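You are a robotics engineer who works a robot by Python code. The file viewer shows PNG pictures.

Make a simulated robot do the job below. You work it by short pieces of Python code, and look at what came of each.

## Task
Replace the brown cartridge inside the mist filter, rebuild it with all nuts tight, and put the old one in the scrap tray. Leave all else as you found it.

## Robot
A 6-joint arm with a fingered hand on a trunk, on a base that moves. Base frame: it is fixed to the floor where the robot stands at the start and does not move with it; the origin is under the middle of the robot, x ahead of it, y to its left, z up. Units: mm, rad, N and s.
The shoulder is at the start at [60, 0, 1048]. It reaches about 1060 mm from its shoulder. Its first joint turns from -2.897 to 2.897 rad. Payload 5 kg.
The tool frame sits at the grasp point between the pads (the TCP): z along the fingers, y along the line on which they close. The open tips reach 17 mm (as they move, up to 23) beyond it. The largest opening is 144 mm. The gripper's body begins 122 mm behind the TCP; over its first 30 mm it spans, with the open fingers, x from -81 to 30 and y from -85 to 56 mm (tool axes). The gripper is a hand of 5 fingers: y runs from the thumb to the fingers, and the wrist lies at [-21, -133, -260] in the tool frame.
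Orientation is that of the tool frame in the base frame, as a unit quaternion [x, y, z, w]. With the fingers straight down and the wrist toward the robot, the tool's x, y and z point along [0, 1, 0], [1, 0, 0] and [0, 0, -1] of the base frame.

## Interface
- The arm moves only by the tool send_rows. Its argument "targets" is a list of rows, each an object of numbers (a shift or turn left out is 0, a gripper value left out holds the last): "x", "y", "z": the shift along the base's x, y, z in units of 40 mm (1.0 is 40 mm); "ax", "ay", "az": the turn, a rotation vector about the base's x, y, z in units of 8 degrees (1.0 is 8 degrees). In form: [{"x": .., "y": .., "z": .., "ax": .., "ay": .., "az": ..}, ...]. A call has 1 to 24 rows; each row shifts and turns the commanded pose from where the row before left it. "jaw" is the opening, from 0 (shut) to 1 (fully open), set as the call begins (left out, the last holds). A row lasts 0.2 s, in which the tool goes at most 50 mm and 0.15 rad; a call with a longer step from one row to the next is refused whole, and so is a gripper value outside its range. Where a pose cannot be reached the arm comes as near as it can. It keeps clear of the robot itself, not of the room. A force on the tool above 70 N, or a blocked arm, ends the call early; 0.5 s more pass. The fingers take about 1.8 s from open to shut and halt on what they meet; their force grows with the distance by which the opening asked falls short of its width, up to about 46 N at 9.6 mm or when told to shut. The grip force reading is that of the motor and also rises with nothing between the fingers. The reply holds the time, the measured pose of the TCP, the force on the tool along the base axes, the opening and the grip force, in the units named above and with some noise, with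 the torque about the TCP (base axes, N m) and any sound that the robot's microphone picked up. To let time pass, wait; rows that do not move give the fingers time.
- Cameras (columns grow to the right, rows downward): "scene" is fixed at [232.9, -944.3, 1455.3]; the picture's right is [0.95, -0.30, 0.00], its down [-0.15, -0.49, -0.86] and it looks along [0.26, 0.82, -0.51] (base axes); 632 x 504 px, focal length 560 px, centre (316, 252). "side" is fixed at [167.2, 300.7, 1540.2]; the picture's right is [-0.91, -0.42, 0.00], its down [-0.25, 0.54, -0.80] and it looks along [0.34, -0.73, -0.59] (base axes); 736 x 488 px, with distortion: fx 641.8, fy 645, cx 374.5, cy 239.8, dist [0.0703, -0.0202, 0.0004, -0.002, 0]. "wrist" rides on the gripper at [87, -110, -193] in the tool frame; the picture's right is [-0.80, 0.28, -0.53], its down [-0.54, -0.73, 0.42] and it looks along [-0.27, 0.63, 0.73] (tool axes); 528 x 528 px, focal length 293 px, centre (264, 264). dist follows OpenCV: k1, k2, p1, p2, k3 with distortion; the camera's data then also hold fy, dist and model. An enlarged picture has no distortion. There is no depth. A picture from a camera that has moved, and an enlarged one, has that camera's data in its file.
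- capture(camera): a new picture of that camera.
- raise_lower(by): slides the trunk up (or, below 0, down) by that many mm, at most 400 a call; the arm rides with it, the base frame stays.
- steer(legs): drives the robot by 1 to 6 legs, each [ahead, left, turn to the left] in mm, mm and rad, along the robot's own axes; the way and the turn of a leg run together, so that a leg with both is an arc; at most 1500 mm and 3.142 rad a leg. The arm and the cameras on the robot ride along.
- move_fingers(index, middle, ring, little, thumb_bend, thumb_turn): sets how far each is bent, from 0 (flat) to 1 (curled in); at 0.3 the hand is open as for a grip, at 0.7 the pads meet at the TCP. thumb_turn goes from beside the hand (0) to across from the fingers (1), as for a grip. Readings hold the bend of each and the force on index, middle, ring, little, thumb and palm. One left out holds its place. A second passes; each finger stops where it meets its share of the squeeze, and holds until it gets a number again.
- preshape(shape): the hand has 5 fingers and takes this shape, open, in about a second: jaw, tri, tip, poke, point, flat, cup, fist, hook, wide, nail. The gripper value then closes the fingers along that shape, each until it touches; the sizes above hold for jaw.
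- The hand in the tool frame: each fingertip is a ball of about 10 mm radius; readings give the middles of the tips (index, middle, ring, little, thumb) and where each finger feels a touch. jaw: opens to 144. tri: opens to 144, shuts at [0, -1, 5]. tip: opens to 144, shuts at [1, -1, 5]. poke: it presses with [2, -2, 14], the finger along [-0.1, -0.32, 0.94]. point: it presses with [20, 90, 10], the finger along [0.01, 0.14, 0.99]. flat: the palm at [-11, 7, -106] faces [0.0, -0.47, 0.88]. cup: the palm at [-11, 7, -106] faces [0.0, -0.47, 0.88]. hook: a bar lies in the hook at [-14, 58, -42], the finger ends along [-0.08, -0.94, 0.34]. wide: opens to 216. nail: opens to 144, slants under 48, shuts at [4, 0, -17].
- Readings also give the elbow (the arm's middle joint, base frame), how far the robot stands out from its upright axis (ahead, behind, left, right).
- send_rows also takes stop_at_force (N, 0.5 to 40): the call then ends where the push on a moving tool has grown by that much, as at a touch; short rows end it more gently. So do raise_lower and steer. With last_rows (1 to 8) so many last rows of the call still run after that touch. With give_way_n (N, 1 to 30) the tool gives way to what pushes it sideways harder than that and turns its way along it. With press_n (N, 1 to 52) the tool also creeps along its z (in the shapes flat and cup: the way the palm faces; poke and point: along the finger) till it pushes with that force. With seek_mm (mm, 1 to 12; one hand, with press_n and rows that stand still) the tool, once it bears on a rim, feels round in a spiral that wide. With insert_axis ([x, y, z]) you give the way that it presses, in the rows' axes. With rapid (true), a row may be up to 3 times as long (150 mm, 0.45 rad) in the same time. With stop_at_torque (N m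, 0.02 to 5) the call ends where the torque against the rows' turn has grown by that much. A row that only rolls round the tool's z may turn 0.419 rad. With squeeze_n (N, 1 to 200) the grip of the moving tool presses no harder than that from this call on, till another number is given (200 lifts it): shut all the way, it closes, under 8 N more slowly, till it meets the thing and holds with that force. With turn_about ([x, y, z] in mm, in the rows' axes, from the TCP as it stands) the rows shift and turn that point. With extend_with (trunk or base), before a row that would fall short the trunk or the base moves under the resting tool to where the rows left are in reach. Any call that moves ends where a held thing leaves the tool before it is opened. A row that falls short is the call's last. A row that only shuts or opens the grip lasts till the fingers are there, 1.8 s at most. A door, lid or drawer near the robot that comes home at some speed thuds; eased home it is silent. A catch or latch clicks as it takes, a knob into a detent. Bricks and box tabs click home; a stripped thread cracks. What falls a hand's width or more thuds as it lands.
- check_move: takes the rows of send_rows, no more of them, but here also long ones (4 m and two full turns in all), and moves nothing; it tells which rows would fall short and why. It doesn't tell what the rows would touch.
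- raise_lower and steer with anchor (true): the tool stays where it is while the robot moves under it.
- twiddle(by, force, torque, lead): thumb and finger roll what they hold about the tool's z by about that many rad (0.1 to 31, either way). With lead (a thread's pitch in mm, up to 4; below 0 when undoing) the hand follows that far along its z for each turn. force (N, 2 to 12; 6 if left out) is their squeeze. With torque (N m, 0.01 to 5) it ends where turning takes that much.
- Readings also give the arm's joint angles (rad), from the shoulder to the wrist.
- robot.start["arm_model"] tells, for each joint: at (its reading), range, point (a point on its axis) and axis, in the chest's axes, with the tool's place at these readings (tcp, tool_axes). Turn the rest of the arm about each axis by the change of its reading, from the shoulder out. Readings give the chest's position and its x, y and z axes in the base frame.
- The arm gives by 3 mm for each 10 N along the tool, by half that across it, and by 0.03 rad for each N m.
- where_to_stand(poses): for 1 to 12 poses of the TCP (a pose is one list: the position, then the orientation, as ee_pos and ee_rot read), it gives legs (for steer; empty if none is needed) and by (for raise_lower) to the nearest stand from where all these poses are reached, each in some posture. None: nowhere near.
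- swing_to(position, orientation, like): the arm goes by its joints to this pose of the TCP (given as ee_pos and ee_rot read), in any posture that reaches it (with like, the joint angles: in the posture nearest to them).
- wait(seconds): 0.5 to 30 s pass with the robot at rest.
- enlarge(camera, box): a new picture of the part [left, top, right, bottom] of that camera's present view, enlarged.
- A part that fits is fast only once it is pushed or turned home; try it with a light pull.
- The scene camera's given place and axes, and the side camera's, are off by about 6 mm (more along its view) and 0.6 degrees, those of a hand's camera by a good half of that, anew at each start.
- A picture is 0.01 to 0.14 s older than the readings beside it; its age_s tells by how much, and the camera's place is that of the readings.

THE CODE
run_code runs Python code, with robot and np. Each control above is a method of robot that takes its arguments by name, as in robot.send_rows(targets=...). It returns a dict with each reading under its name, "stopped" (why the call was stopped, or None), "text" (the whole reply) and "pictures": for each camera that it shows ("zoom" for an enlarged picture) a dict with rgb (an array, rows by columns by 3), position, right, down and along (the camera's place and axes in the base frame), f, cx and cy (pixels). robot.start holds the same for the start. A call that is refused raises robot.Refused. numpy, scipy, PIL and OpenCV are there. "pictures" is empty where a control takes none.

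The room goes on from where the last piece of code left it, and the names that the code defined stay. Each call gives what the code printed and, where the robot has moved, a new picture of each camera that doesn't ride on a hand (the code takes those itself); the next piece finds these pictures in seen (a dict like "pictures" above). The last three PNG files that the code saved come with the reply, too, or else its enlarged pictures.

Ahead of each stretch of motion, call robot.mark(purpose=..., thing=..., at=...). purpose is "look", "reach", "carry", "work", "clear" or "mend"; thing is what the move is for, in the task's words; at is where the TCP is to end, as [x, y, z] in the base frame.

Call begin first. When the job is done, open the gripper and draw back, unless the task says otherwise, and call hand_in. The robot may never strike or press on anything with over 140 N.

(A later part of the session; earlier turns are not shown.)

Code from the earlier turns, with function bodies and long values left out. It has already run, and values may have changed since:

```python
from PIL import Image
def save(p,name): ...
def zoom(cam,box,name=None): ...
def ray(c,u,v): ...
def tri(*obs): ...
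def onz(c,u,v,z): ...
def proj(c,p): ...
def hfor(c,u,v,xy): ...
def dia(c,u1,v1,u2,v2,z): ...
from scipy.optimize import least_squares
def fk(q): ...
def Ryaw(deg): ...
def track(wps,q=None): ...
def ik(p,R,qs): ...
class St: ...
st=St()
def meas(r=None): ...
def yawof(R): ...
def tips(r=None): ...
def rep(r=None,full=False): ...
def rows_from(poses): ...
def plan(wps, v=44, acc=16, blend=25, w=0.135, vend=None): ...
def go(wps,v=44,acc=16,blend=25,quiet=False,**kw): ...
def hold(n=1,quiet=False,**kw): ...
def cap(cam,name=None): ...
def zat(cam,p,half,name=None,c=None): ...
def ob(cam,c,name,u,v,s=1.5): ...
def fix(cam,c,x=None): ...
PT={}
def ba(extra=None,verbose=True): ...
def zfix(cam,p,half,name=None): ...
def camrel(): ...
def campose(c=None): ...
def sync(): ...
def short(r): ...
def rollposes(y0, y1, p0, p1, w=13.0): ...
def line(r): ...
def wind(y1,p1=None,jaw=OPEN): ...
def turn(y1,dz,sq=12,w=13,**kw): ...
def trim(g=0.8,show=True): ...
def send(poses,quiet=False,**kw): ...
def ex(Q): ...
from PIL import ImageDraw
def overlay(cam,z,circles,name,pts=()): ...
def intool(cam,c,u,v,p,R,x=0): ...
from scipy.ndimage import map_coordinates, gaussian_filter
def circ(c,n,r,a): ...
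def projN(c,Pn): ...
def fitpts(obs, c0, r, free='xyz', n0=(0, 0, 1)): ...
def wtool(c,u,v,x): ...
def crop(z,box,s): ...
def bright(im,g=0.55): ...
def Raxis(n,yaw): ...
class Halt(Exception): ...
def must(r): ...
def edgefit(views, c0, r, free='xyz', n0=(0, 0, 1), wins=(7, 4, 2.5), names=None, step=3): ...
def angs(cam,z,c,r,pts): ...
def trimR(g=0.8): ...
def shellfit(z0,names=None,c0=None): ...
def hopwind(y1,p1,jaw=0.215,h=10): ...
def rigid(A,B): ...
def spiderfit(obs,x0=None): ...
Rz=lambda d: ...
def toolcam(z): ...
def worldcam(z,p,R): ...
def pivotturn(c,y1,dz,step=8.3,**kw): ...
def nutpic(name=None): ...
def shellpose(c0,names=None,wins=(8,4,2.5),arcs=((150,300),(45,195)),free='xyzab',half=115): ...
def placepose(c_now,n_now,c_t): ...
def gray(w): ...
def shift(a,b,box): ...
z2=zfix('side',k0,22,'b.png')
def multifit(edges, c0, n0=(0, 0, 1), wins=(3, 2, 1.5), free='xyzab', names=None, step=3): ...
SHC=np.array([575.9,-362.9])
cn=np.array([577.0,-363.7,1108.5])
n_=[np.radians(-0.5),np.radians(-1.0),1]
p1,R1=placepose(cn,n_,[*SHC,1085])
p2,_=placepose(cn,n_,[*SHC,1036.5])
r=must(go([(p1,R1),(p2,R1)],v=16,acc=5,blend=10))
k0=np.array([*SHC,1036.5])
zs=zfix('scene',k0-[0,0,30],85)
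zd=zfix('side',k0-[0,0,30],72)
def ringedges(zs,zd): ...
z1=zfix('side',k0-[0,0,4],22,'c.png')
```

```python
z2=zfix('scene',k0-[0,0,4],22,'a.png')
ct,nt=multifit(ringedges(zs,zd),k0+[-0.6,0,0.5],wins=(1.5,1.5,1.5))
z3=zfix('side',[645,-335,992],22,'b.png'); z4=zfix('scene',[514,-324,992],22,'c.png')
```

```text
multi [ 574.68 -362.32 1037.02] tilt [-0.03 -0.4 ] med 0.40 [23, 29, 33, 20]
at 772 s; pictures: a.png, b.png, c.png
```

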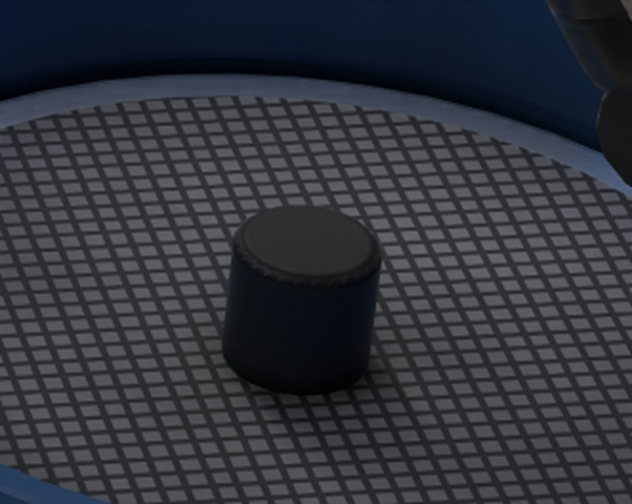

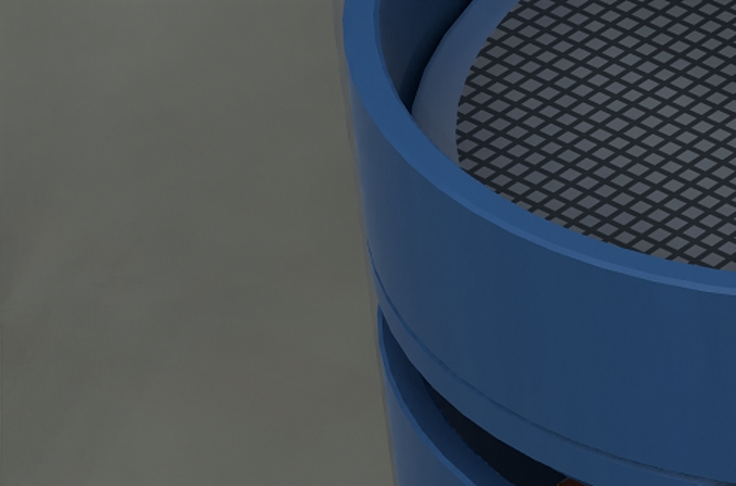

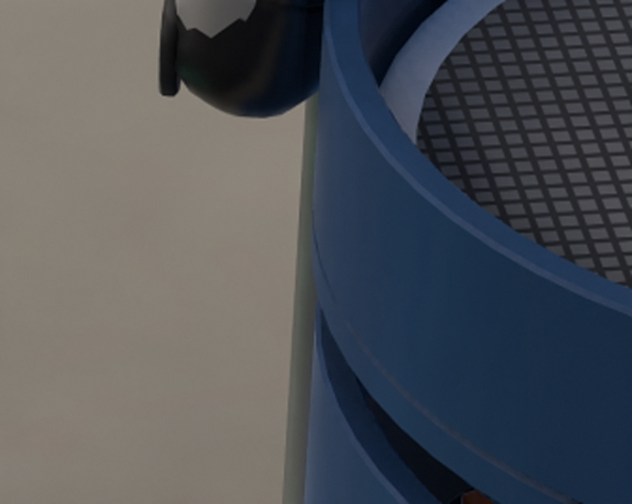

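```python
print(tri((fix('scene',z2),308,241),(fix('side',z1),378,234)))
p1=st.p+[0.5,-0.9,-3]; ps=[(p1+[0,0,-2.2*k],st.R.copy()) for k in range(6)]
r=send(ps,stop_at_force=5.5); short(r)
k0=np.array([*SHC,1026.5])
zs=zfix('scene',k0-[0,0,30],85); zd=zfix('side',k0-[0,0,30],72)
ct,nt=multifit(ringedges(zs,zd),k0,wins=(2,1.5,1.5),names=['a.png','b.png'])
```

```text
(array([ 574.61, -363.22, 1034.03]), [0.07447114175471677, 0.07447114175466171])
t=773.7 pos [ 569.2 -355.3 1015.2] cmd [ 568.71 -354.78 1015.21] yaw -33.5 tilt [-0.44 -0.63] F [-0.4, 0.9, -1.8] T [-0.08, 0.01, 0.04] w 146.5 ff [5.9, 10.0, 2.4, 0.1, 17.9, 0.1] STOP: stopped in row 6: the force on the tool changed by as much as was asked; the commanded pose now lies on the row's line, as far along as the tool got
clock: 773.7; ee_pos: [569.2, -355.3, 1015.2]; wrist_force: [-0.4, 0.9, -1.8]; torque: [-0.08, 0.01, 0.04]; width: 146.5; finger forces: [5.9, 10.0, 2.4, 0.1, 17.9, 0.1]; touch: [[7.1, 81.5, -8.6], [-14.6, 79.5, 3.9], [-35.8, 73.5, 2.1], -, [1.4, -61.3, -9.6]]; joints allow a turn about the tool's z of: [2.269, -1.92]; stopped in row 6: the force on the tool changed by as much as was asked; the commanded pose now lies on the row's line, as far along as the tool got | yaw -33.5 tilt [-0.44 -0.63] | stopped stopped in row 6: the force on the tool changed by as much as was asked; the commanded pose now lies on the row's line, as far along as the tool got
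multi [ 575.26 -363.   1026.3 ] tilt [-0.31  0.38] med 0.27 [22, 28, 13, 19]
at 774 s; pictures: scene, side, a.png, b.png
```

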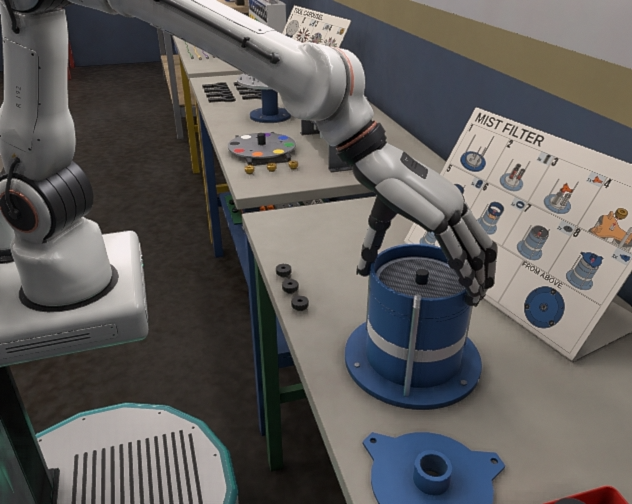

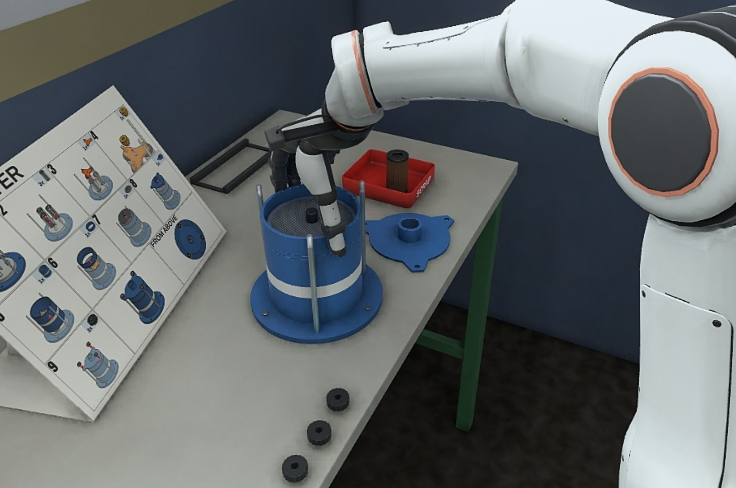

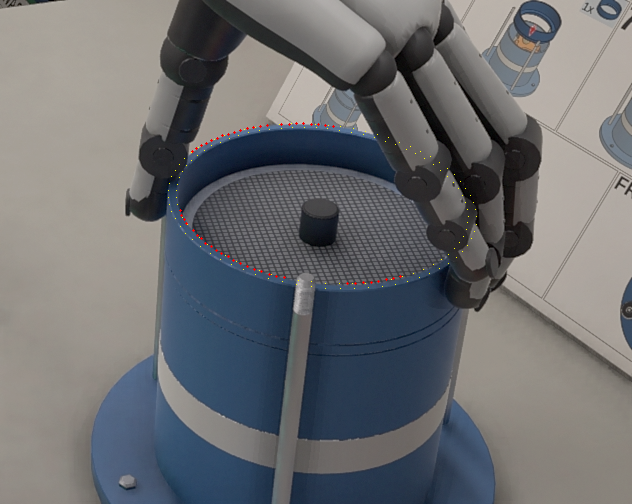

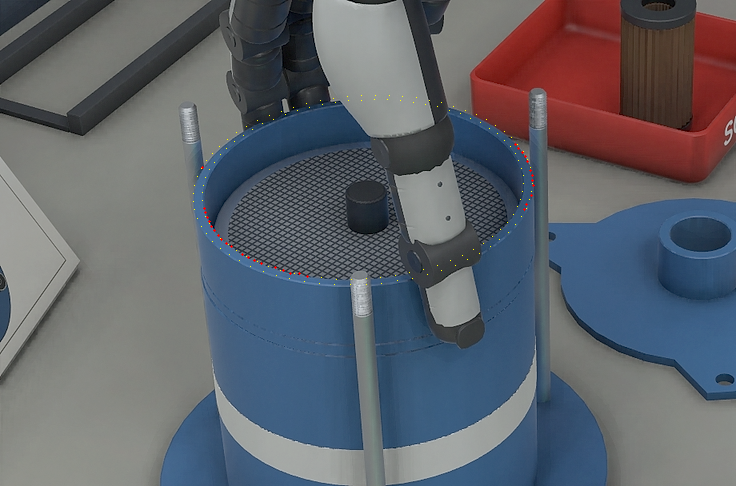

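```python
L0=np.array([502,-566,867.6])
zs=zfix('scene',L0,105,'a.png'); zd=zfix('side',L0,100,'b.png')
Cax=np.array([574.55,-362.35])
for k in 'ABC':
    d=PT['r'+k][:2]-Cax; h=L0+np.r_[d,0]
    print(k,h,proj(fix('scene',zs),h),proj(fix('side',zd),h))
cn,_,rn=edgefit([('scene',zs,[(0,360)]),('side',zd,[(0,360)])],[502,-566,892.7],22,'xyz',wins=(6,3,2),step=8,names=['c.png'])
```

```text
A [ 459.81 -488.99  867.6 ] [179.71 340.87] [382.65 318.8 ]
B [ 589.91 -568.09  867.6 ] [469.51 396.52] [260.08 213.82]
C [ 456.2  -640.93  867.6 ] [302.46 599.49] [462.15 205.19]
fit [ 500.39 -568.64  891.59] tilt deg [0. 0.] r 22.00 rms 0.47 [34, 37]
at 774 s; pictures: a.png, b.png, c.png
```

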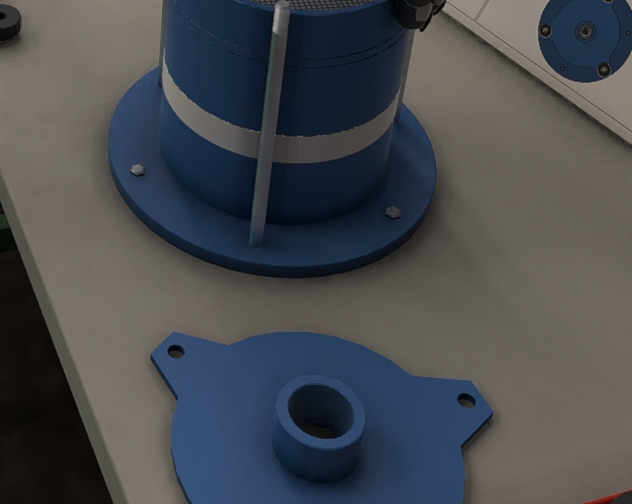

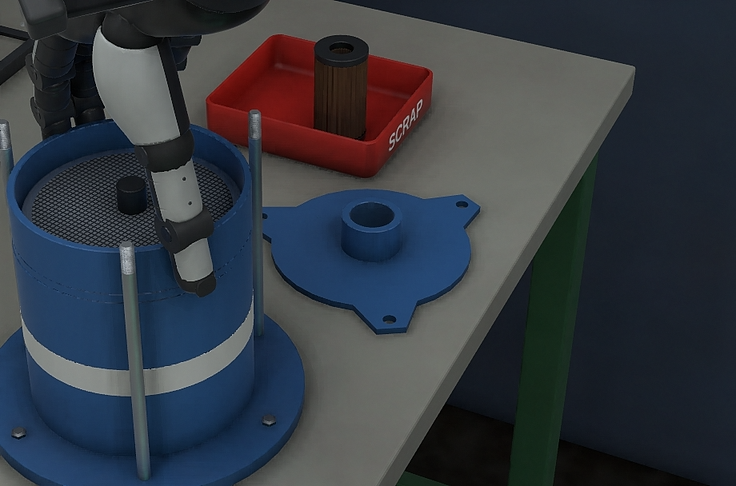

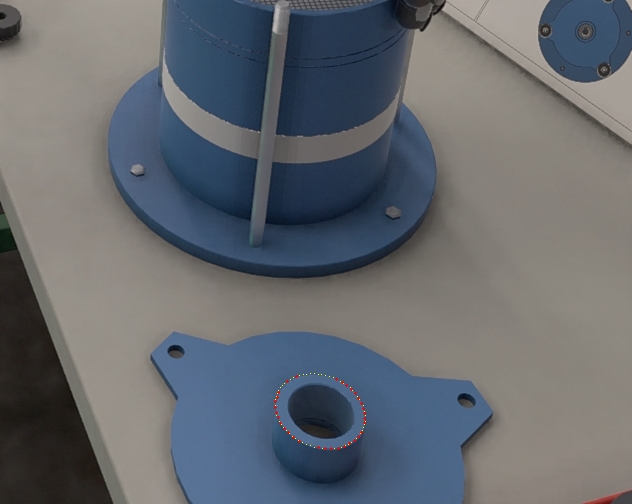

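```python
cS=fix('scene',zs); cD=fix('side',zd)
hA,_=tri((cS,175.5,351.5),(cD,389.5,318.5)); hB=onz(cS,466.5,400,hA[2]); hC=onz(cD,461.5,204.5,hA[2]); print(hA,hB,hC)
def holefit(h,cams,names=None,half=14,r=5.25,free='xyz',wins=(14,8,5,4)):
    V=[(cam,zfix(cam,h,half),[(0,360)]) for cam in cams]
    return edgefit(V,h,r,free,wins=wins,step=8,names=names)[0]
hA=holefit(hA,('scene','side'),['a.png','b.png'])
hB=holefit(np.r_[hB[:2],hA[2]],('scene',),['c.png'],free='xy')
hC=holefit(np.r_[hC[:2],hA[2]],('side',),None,free='xy')
H=np.array([hA,hB,hC]); Rr=np.array([PT['r'+k] for k in 'ABC'])
def fit2d(H,Rr):
    a=H[:,:2]-H[:,:2].mean(0); b=Rr[:,:2]-Rr[:,:2].mean(0)
    th=np.arctan2((a[:,0]*b[:,1]-a[:,1]*b[:,0]).sum(),(a*b).sum()); return np.degrees(th),H.mean(0),Rr.mean(0),np.linalg.norm(a,axis=1),np.linalg.norm(b,axis=1)
print(fit2d(H,Rr))
```

```text
[ 456.05 -493.34  865.67] [ 588.36 -568.27  865.67] [ 457.79 -644.32  865.67]
fit [ 455.73 -492.83  865.47] tilt deg [0. 0.] r 5.25 rms 1.59 [14, 25]
fit [ 587.75 -568.73  865.47] tilt deg [0. 0.] r 5.25 rms 0.67 [14]
fit [ 457.7  -644.55  865.47] tilt deg [0. 0.] r 5.25 rms 2.99 [32]
(np.float64(-1.724438660072622), array([ 500.4 , -568.7 ,  865.47]), array([ 574.53, -362.35, 1043.03]), array([88.04, 87.36, 87.04]), array([87.8 , 87.96, 87.8 ]))
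at 774 s; pictures: a.png, b.png, c.png
```

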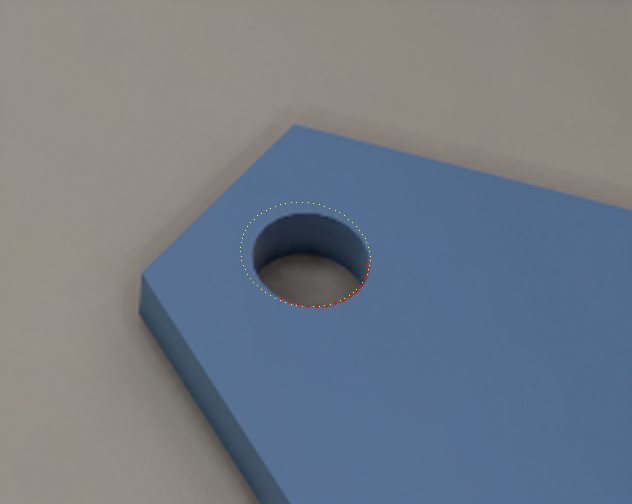

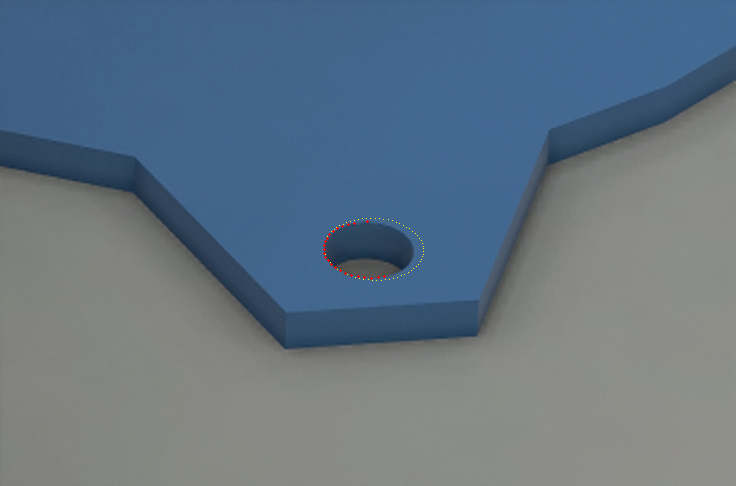

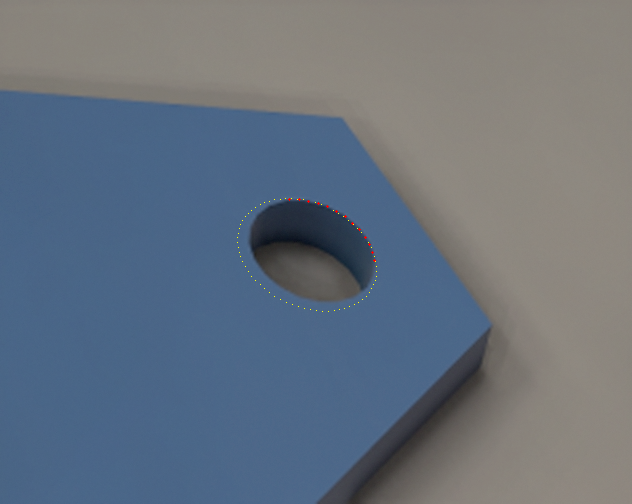

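```python
hA=holefit([456.05,-493.34,865.67],('scene','side'),['a.png','b.png'],r=4.72,wins=(8,5,4))
hB=holefit(np.r_[588.2,-568.3,hA[2]],('scene',),None,free='xy',r=4.72,wins=(8,5,4))
hC=holefit(np.r_[457.8,-644.3,hA[2]],('side',),['c.png'],free='xy',r=4.72,wins=(8,5,4))
H=np.array([hA,hB,hC]); print(fit2d(H,Rr))
cn=holefit([500.4,-568.6,891.6],('scene','side'),None,half=35,r=22,free='xyzr',wins=(6,4,3))
```

```text
fit [ 456.21 -493.05  864.96] tilt deg [0. 0.] r 4.72 rms 1.07 [46, 46]
fit [ 588.62 -568.18  864.96] tilt deg [0. 0.] r 4.72 rms 0.31 [46]
fit [ 457.69 -645.35  864.96] tilt deg [0. 0.] r 4.72 rms 0.21 [46]
(np.float64(-1.8581048602056833), array([ 500.84, -568.86,  864.96]), array([ 574.53, -362.35, 1043.03]), array([87.97, 87.78, 87.82]), array([87.8 , 87.96, 87.8 ]))
fit [ 500.56 -568.92  891.45] tilt deg [0. 0.] r 21.93 rms 0.54 [36, 39]
at 774 s; pictures: a.png, b.png, c.png
```

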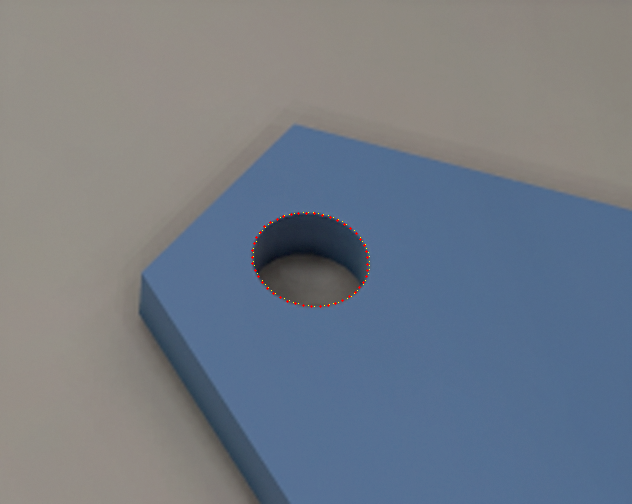

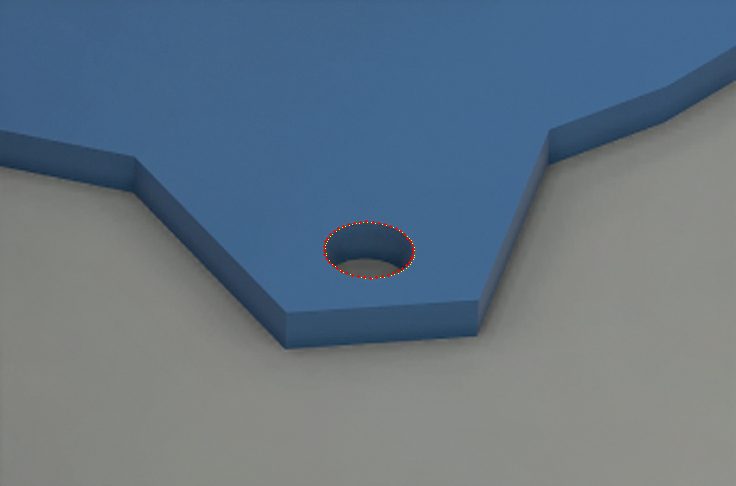

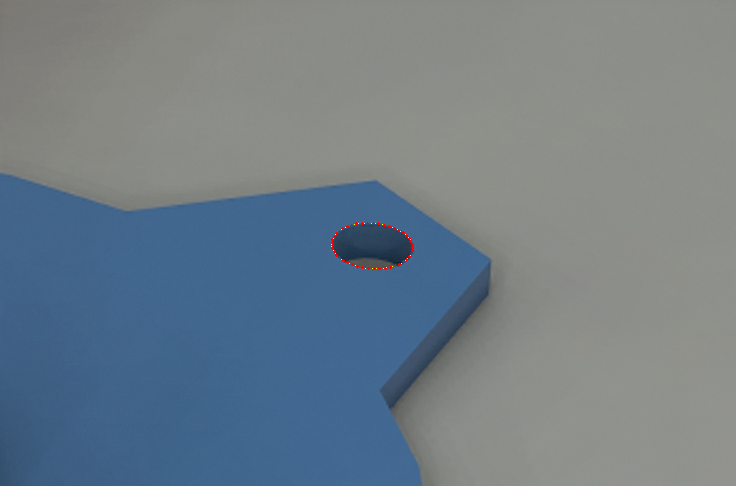

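```python
robot.mark(purpose="clear",thing="ring with mesh pad",at=[569,-355,1095])
r=must(hold(2,quiet=True,jaw=0.86)); line(r)
GL=np.array([500.7,-568.9,886.3])
robot.mark(purpose="reach",thing="lid",at=GL.tolist())
p0=st.p.copy()
r=must(go([([p0[0],p0[1],1095],-33),([528,-485,1095],-32),([GL[0],GL[1],980],-31.1)],blend=[22,45]))
r=robot.preshape(shape='tri'); st.r=r; short(r); print(campose()[0],st.p)
k0=np.array([575.5,-362.9,1026.5])
zs=zfix('scene',k0-[0,0,30],85); zd=zfix('side',k0-[0,0,30],72)
ct,nt=multifit([('scene',zs,0,71.6,[(0,140)]),('scene',zs,0,67.9,[(170,230),(250,310)]),('side',zd,0,71.6,[(190,340)]),('side',zd,0,67.9,[(40,100),(125,180)])],k0,wins=(2,1.5,1.5),names=['a.png','b.png'])
```

```text
t=775.6 [ 569.  -355.5 1015.3] yaw -33.5 F [-0.2, -0.4, 0.6] T [0.02, 0.01, -0.01] w 185.8 ff 0.1 0.0 
t=778.3 pos [ 501.2 -568.9  982. ] cmd [ 500.7 -568.9  980. ] yaw -31.9 tilt [-0.06  0.1 ] F [0.3, 0.1, 0.5] T [-0.04, -0.01, 0.02] w 186.2 ff [0.0, 0.0, 0.1, 0.1, 0.1, 0.0]  
clock: 779.2; ee_pos: [500.9, -569.1, 981.9]; wrist_force: [-0.9, -0.2, -1.5]; torque: [-0.03, 0.0, 0.0]; width: 138.7; finger forces: [0.0, 0.0, 0.0, 0.0, 0.0, 0.1] | yaw -32.0 tilt [0.04 0.16] | stopped None
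[ 501.83 -568.47  980.88] [ 500.7 -568.9  980. ]
multi [ 575.12 -363.13 1025.76] tilt [ 0.01 -0.27] med 0.24 [34, 5, 49, 36]
at 779 s; pictures: scene, side, a.png, b.png
```

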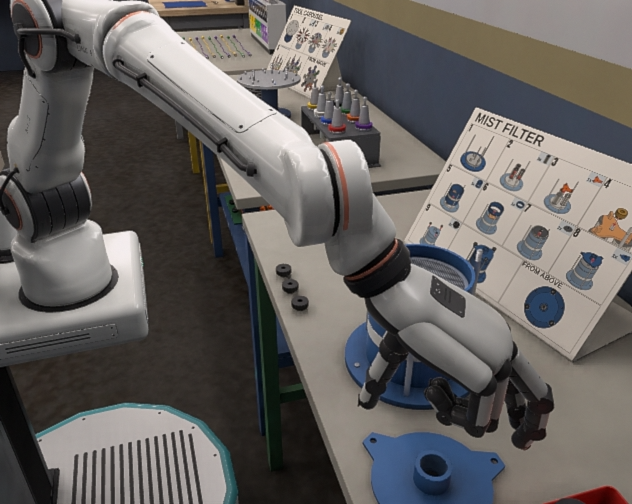

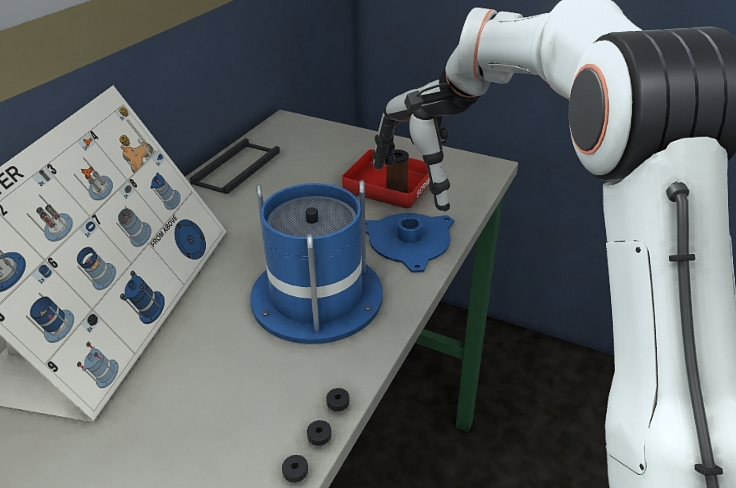

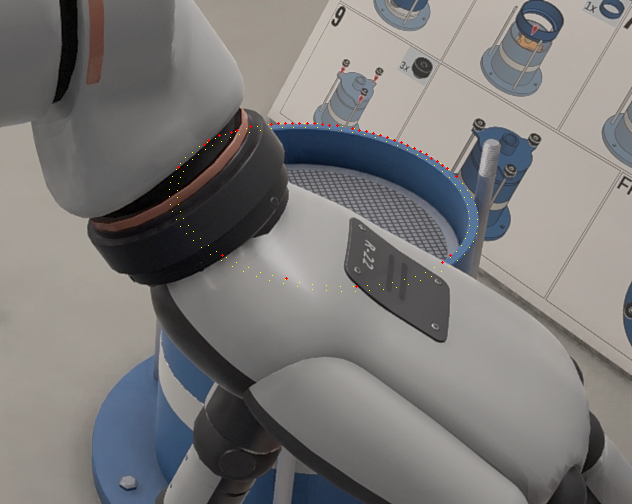

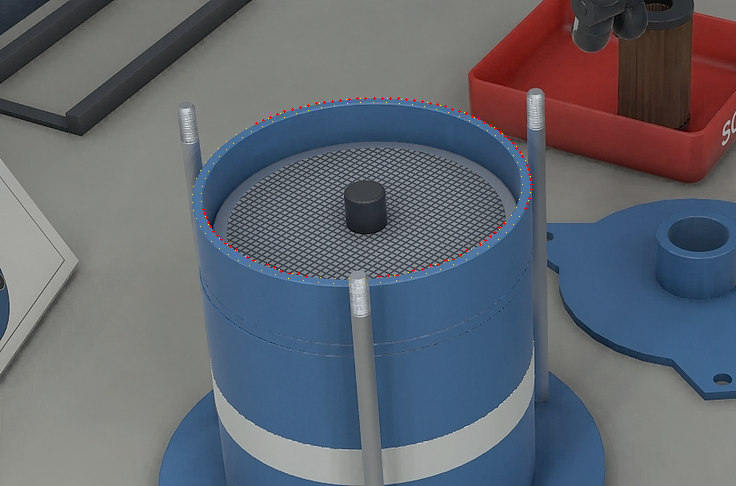

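```python
trim(0.8); trimR(0.7)
r=must(go([(GL+[0,0,25],-31.1),(GL,-31.1)],v=26,acc=8,blend=10,jaw=0.47)); print(r['fingertips'])
r=must(hold(2,quiet=True,jaw=0,squeeze_n=30)); short(r); print(r['fingertips'])
zd=zfix('side',[500.7,-568.9,880],75,'a.png'); zs=zfix('scene',[500.7,-568.9,900],90,'b.png')
```

```text
trim [0.67 0.11 1.39]
trimR [ 0.12  0.   -0.88]
t=781.2 pos [ 500.2 -568.6  884.5] cmd [ 500.7 -568.9  886.3] yaw -31.1 tilt [0.4  0.23] F [0.4, 0.3, 0.1] T [0.0, 0.03, 0.02] w 67.2 ff [0.0, 0.1, 0.1, 0.0, 0.0, 0.1]  
[[12.0, 43.1, 5.9], [-11.6, 44.1, 5.2], [-35.2, -9.9, -79.4], [-52.5, -10.8, -88.1], [0.9, -45.3, 3.7]]
clock: 783.3; ee_pos: [500.2, -568.5, 884.6]; wrist_force: [0.3, 0.1, 0.7]; mean force: [0.11, -0.14, 0.11]; torque: [0.03, 0.0, -0.06]; width: 35.2; finger forces: [10.9, 8.5, 0.0, 0.0, 19.3, 0.0]; touch: [[10.2, 18.7, 6.1], [-11.3, 20.2, 4.6], -, -, [-1.5, -20.6, 4.4]]; joints allow a turn about the tool's z of: [0.175, -1.222] | yaw -31.1 tilt [0.4  0.23] | stopped None
[[12.2, 26.1, 5.8], [-13.2, 26.9, 4.4], [-34.4, -10.0, -85.3], [-50.7, -10.9, -93.6], [-0.9, -29.1, 4.3]]
at 783 s; pictures: scene, side, a.png, b.png
```

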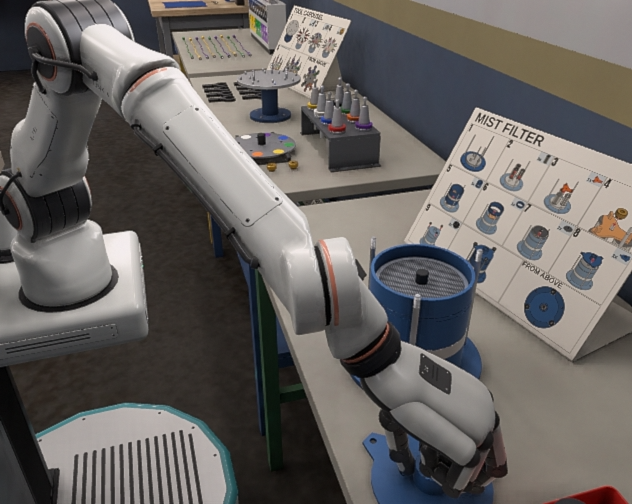

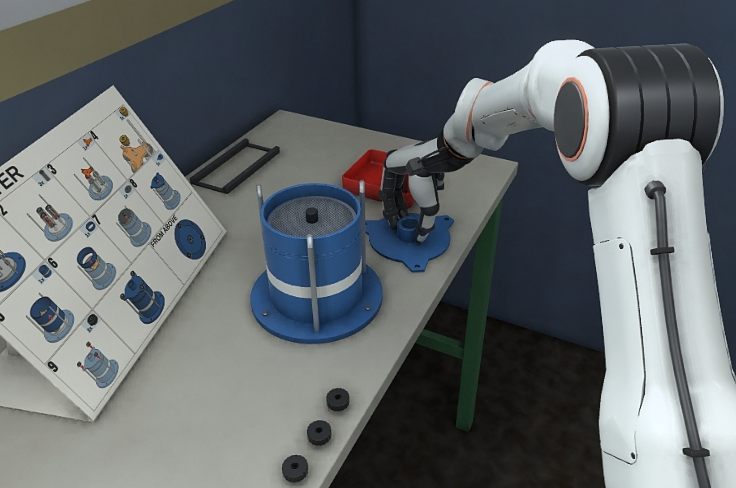

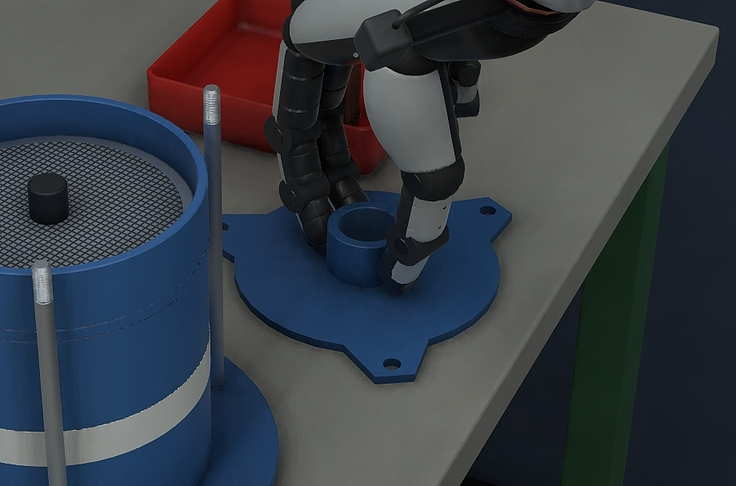

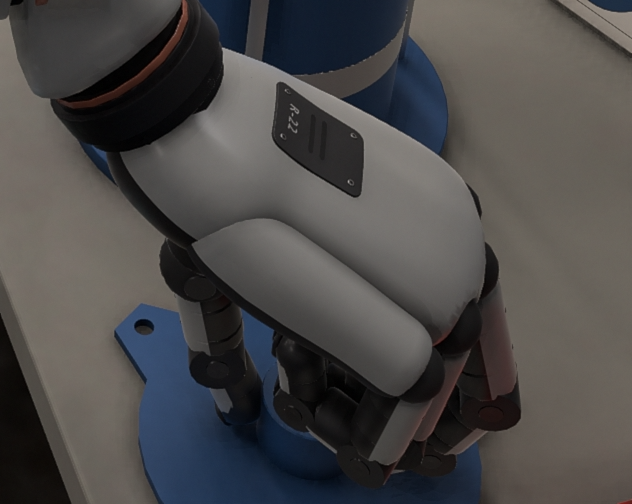

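```python
robot.mark(purpose="carry",thing="lid",at=[574.5,-362.4,1051])
dz=st.p[2]-meas()[0][2]
ps=plan([(GL+[0,0,100],-31.1),([506,-553,1100],-31.4),([574.5,-362.35,1100],-33),([574.5,-362.35,1075],-33)],v=34,acc=8,blend=[30,40,20]); print(len(ps))
r=must(send(ps)); short(r)
zs=zfix('scene',[574.5,-362.35,1050],90,'a.png'); zd=zfix('side',[574.5,-362.35,1050],80,'b.png'); w=cap('wrist','c.png')
```

```text
17
t=787.1 pos [ 575.  -360.9 1073.2] cmd [ 574.5  -362.35 1075.  ] yaw -33.0 tilt [0.04 0.41] F [-0.3, 0.3, -2.6] T [0.06, 0.01, -0.01] w 33.7 ff [14.3, 13.9, 0.0, 0.0, 26.6, 0.0]  
clock: 787.1; ee_pos: [575.0, -360.9, 1073.2]; wrist_force: [-0.3, 0.3, -2.6]; torque: [0.06, 0.01, -0.01]; width: 33.7; finger forces: [14.3, 13.9, 0.0, 0.0, 26.6, 0.0]; touch: [[10.3, 18.7, 5.2], [-11.1, 20.4, 4.8], -, -, [-2.0, -21.4, 4.2]]; joints allow a turn about the tool's z of: [2.094, -1.745] | yaw -33.0 tilt [0.04 0.41] | stopped None
at 787 s; pictures: scene, side, a.png, b.png, c.png
```

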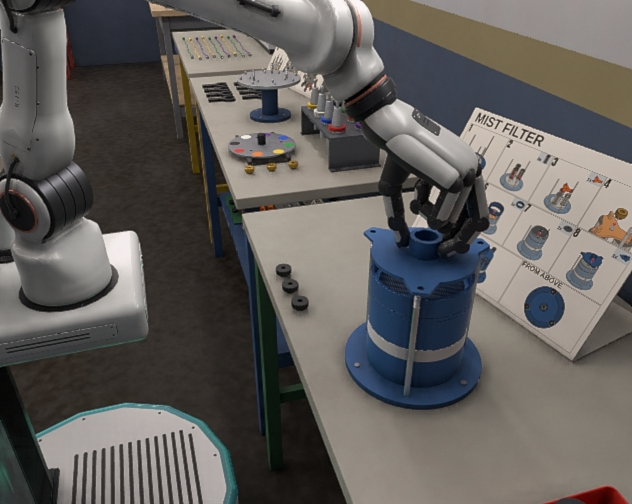

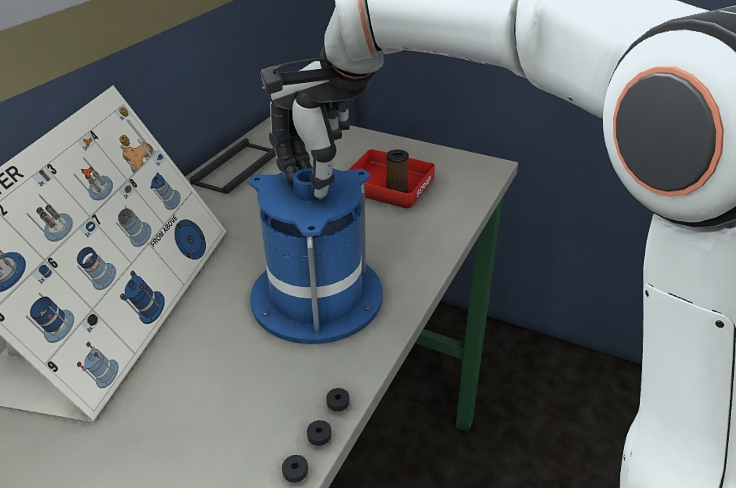

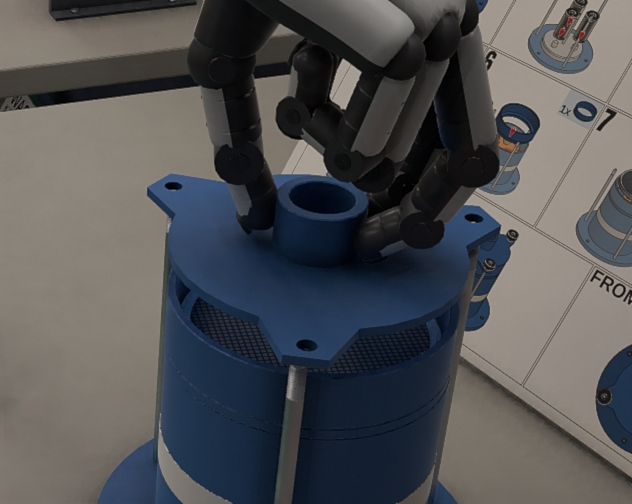

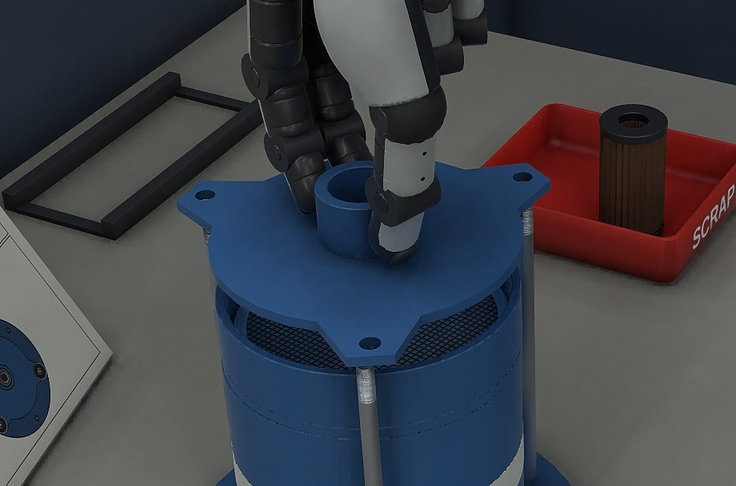

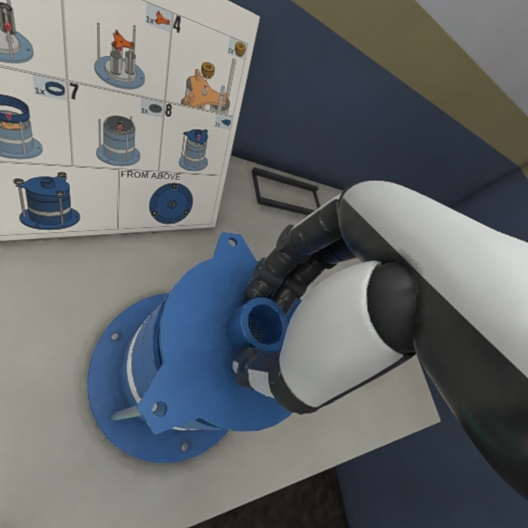

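```python
cS=fix('scene',zs); cD=fix('side',zd)
H=[]
for k,(a,b) in zip('ABC',(((173.5,185.5),(370,343)),((473.5,217.5),(205,194.5)),((307,345),(523.5,177)))):
    h,e=tri((cS,*a),(cD,*b)); 
    h=holefit(h,('scene','side'),['a.png','b.png'] if k=='C' else None,r=4.72,wins=(8,5,4)); H.append(h); print(k,h-PT['r'+k])
H=np.array(H); print(fit2d(H,Rr))
nl=np.cross(H[1]-H[0],H[2]-H[0]); nl/=nl[2]; print(np.degrees(nl[:2]))
```

```text
fit [ 530.27 -287.11 1054.22] tilt deg [0. 0.] r 4.72 rms 1.11 [42, 46]
A [-2.09 -1.77 11.18]
fit [ 662.51 -362.81 1053.86] tilt deg [0. 0.] r 4.72 rms 0.62 [35, 39]
B [ 0.05  1.63 10.84]
fit [ 530.97 -439.35 1054.46] tilt deg [0. 0.] r 4.72 rms 0.47 [41, 46]
C [ 2.22 -2.07 11.45]
(np.float64(-1.58346999849307), array([ 574.58, -363.09, 1054.18]), array([ 574.53, -362.35, 1043.03]), array([87.96, 87.93, 87.85]), array([87.8 , 87.96, 87.8 ]))
[0.21 0.09]
at 787 s; pictures: a.png, b.png
```

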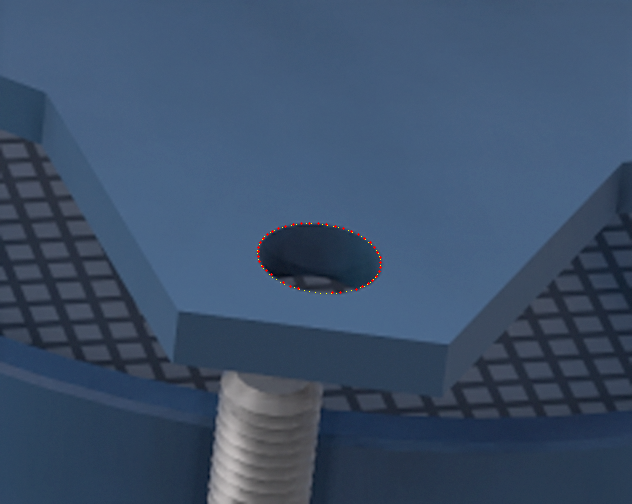

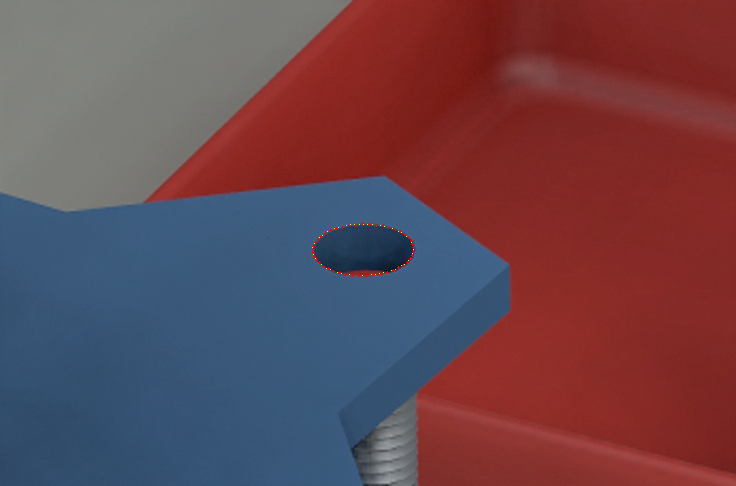

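```python
def lidcorr(H,dz,g=1.0):
    th,hm,rm,_,_=fit2d(H,Rr); Rc=Rz(th*g)
    tgt=np.r_[hm[:2]+g*(rm[:2]-hm[:2]),hm[2]+dz]
    return tgt+Rc@(st.p-hm),Rc@st.R
p1,R1=lidcorr(H,-3.8)
r=must(go([(p1,R1)],v=4,acc=3))
def lidholes(z,names=None):
    H=np.array([holefit(np.r_[PT['r'+k][:2],z],('scene','side'),names if k=='C' else None,r=4.72,wins=(14,8,5,4)) for k in 'ABC']); print(H-Rr); print(fit2d(H,Rr)); return H
H=lidholes(1050.4,['a.png','b.png'])
```

```text
t=787.8 pos [ 573.9 -361.2 1070.7] cmd [ 574.46 -361.61 1071.2 ] yaw -34.5 tilt [-0.05  0.1 ] F [-0.4, 0.3, -2.4] T [-0.03, -0.01, -0.01] w 33.7 ff [14.3, 13.9, 0.0, 0.0, 26.8, 0.0]  
fit [ 531.07 -285.21 1050.72] tilt deg [0. 0.] r 4.72 rms 1.17 [43, 46]
fit [ 661.42 -364.15 1050.32] tilt deg [0. 0.] r 4.72 rms 0.66 [36, 41]
fit [ 528.04 -437.43 1051.74] tilt deg [0. 0.] r 4.72 rms 0.50 [42, 45]
[[-1.3   0.12  7.67]
 [-1.04  0.29  7.3 ]
 [-0.72 -0.15  8.73]]
(np.float64(-0.17569218593986058), array([ 573.51, -362.26, 1050.93]), array([ 574.53, -362.35, 1043.03]), array([87.97, 87.94, 87.85]), array([87.8 , 87.96, 87.8 ]))
at 788 s; pictures: scene, side, a.png, b.png
```

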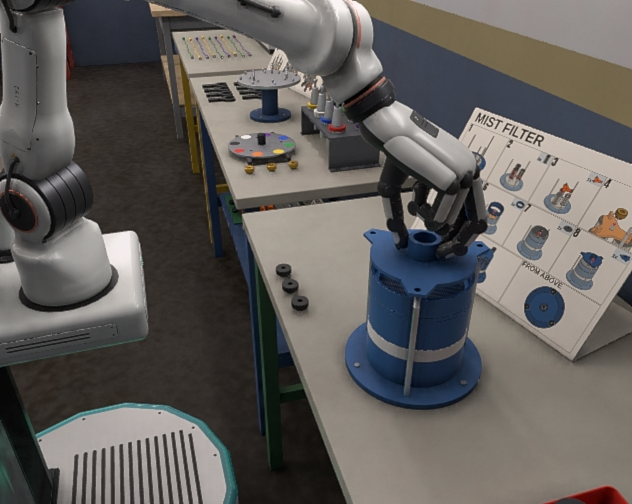

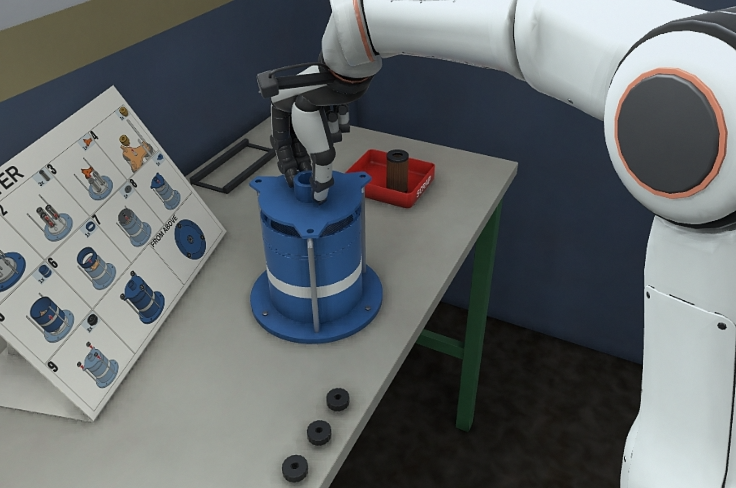

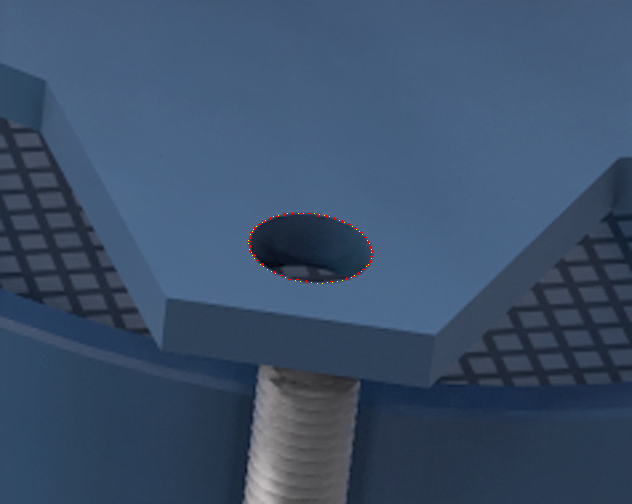

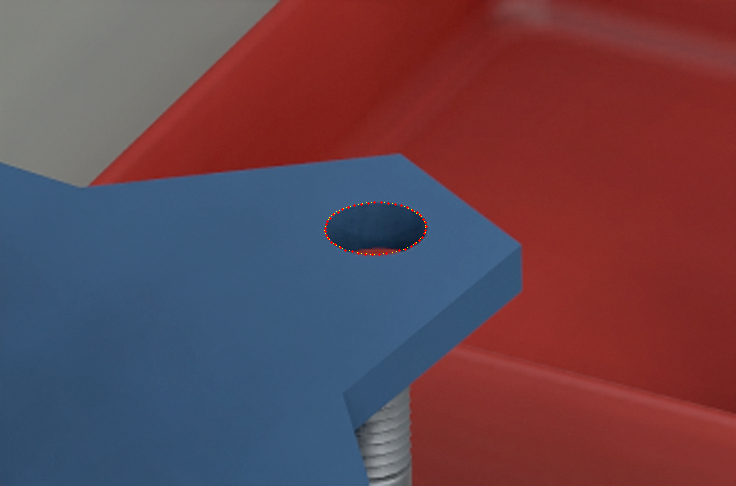

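```python
p1,R1=lidcorr(H,-1.0,0.8)
ps=[(p1,R1)]+[(p1+[0,0,-d],R1) for d in (2,4,6,9,12,15,17.5,19.5,21.5)]
r=send(ps,stop_at_force=5); short(r)
zs=zfix('scene',[574.5,-362.35,1030],90,'a.png'); zd=zfix('side',[574.5,-362.35,1030],80,'b.png')
```

```text
t=790.1 pos [ 576.3 -361.6 1050.1] cmd [ 575.28 -361.69 1048.7 ] yaw -35.0 tilt [-0.1  -0.05] F [-1.0, -1.6, 1.3] T [-0.03, 0.01, -0.03] w 34.1 ff [14.7, 12.8, 0.1, 0.1, 27.0, 0.0]  
clock: 790.1; ee_pos: [576.3, -361.6, 1050.1]; wrist_force: [-1.0, -1.6, 1.3]; torque: [-0.03, 0.01, -0.03]; width: 34.1; finger forces: [14.7, 12.8, 0.1, 0.1, 27.0, 0.0]; touch: [[10.8, 18.9, 5.0], [-10.9, 20.3, 5.4], -, -, [-1.0, -21.0, 3.6]]; joints allow a turn about the tool's z of: [2.094, -1.92] | yaw -35.0 tilt [-0.1  -0.05] | stopped None
at 790 s; pictures: scene, side, a.png, b.png
```

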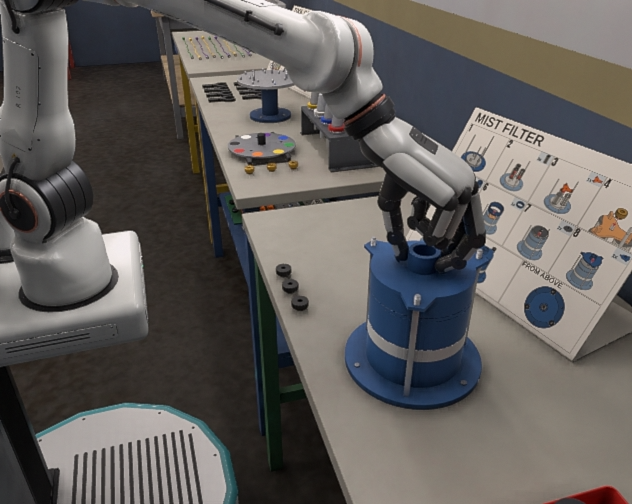

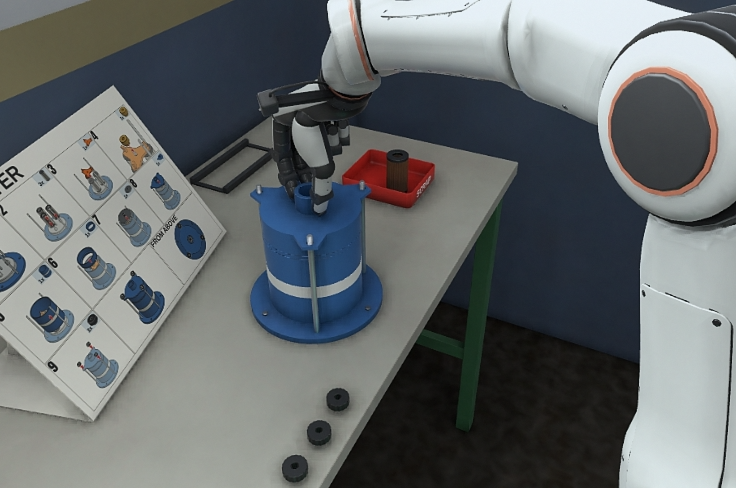

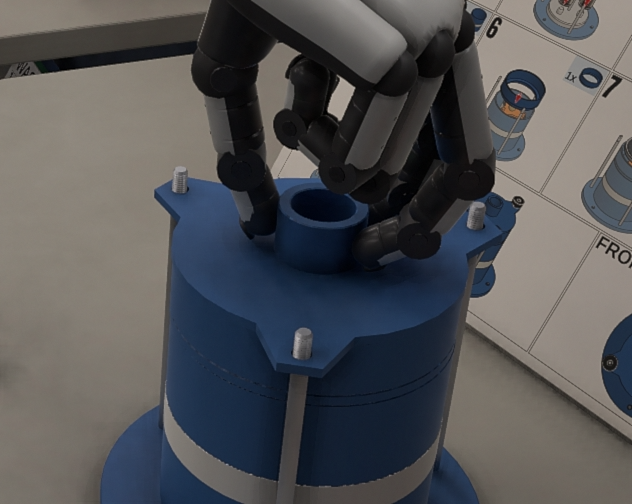

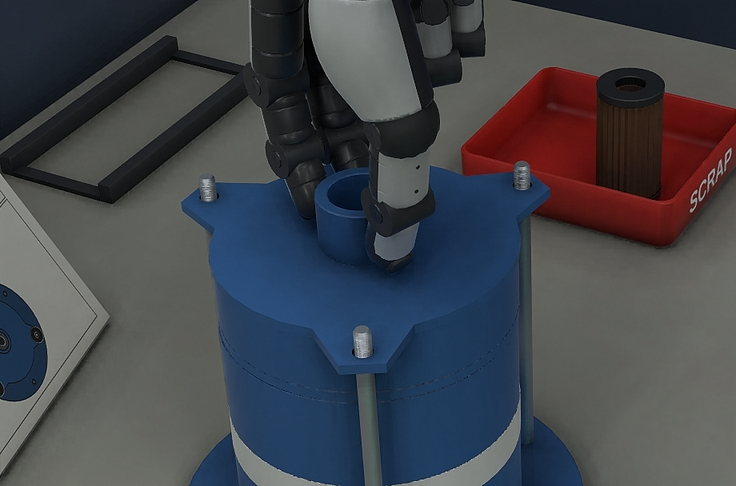

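```python
cn=edgefit([('scene',zfix('scene',[574.6,-362.2,1057.7],35),[(150,300)]),('side',zfix('side',[574.6,-362.2,1057.7],35),[(0,90),(290,360)])],[574.8,-362.3,1057.7],22,'xyz',wins=(6,4,3),step=6)[0]
for k in 'CAB':
    V=[(cam,zfix(cam,PT['n'+k],22),[(0,360)]) for cam in ('scene','side')]
    edgefit(V,PT['n'+k],4.3,'xyzr',wins=(8,5,4),step=10,names=['a.png','b.png'] if k=='C' else None)
```

```text
fit [ 574.94 -362.81 1057.38] tilt deg [0. 0.] r 22.00 rms 0.33 [25, 27]
fit [ 446.19 -185.2   876.52] tilt deg [0. 0.] r 4.35 rms 0.50 [26, 24]
fit [ 443.72 -129.92  876.53] tilt deg [0. 0.] r 4.37 rms 0.55 [26, 26]
fit [445.4  -74.74 876.64] tilt deg [0. 0.] r 4.43 rms 0.84 [27, 27]
at 790 s; pictures: a.png, b.png
```

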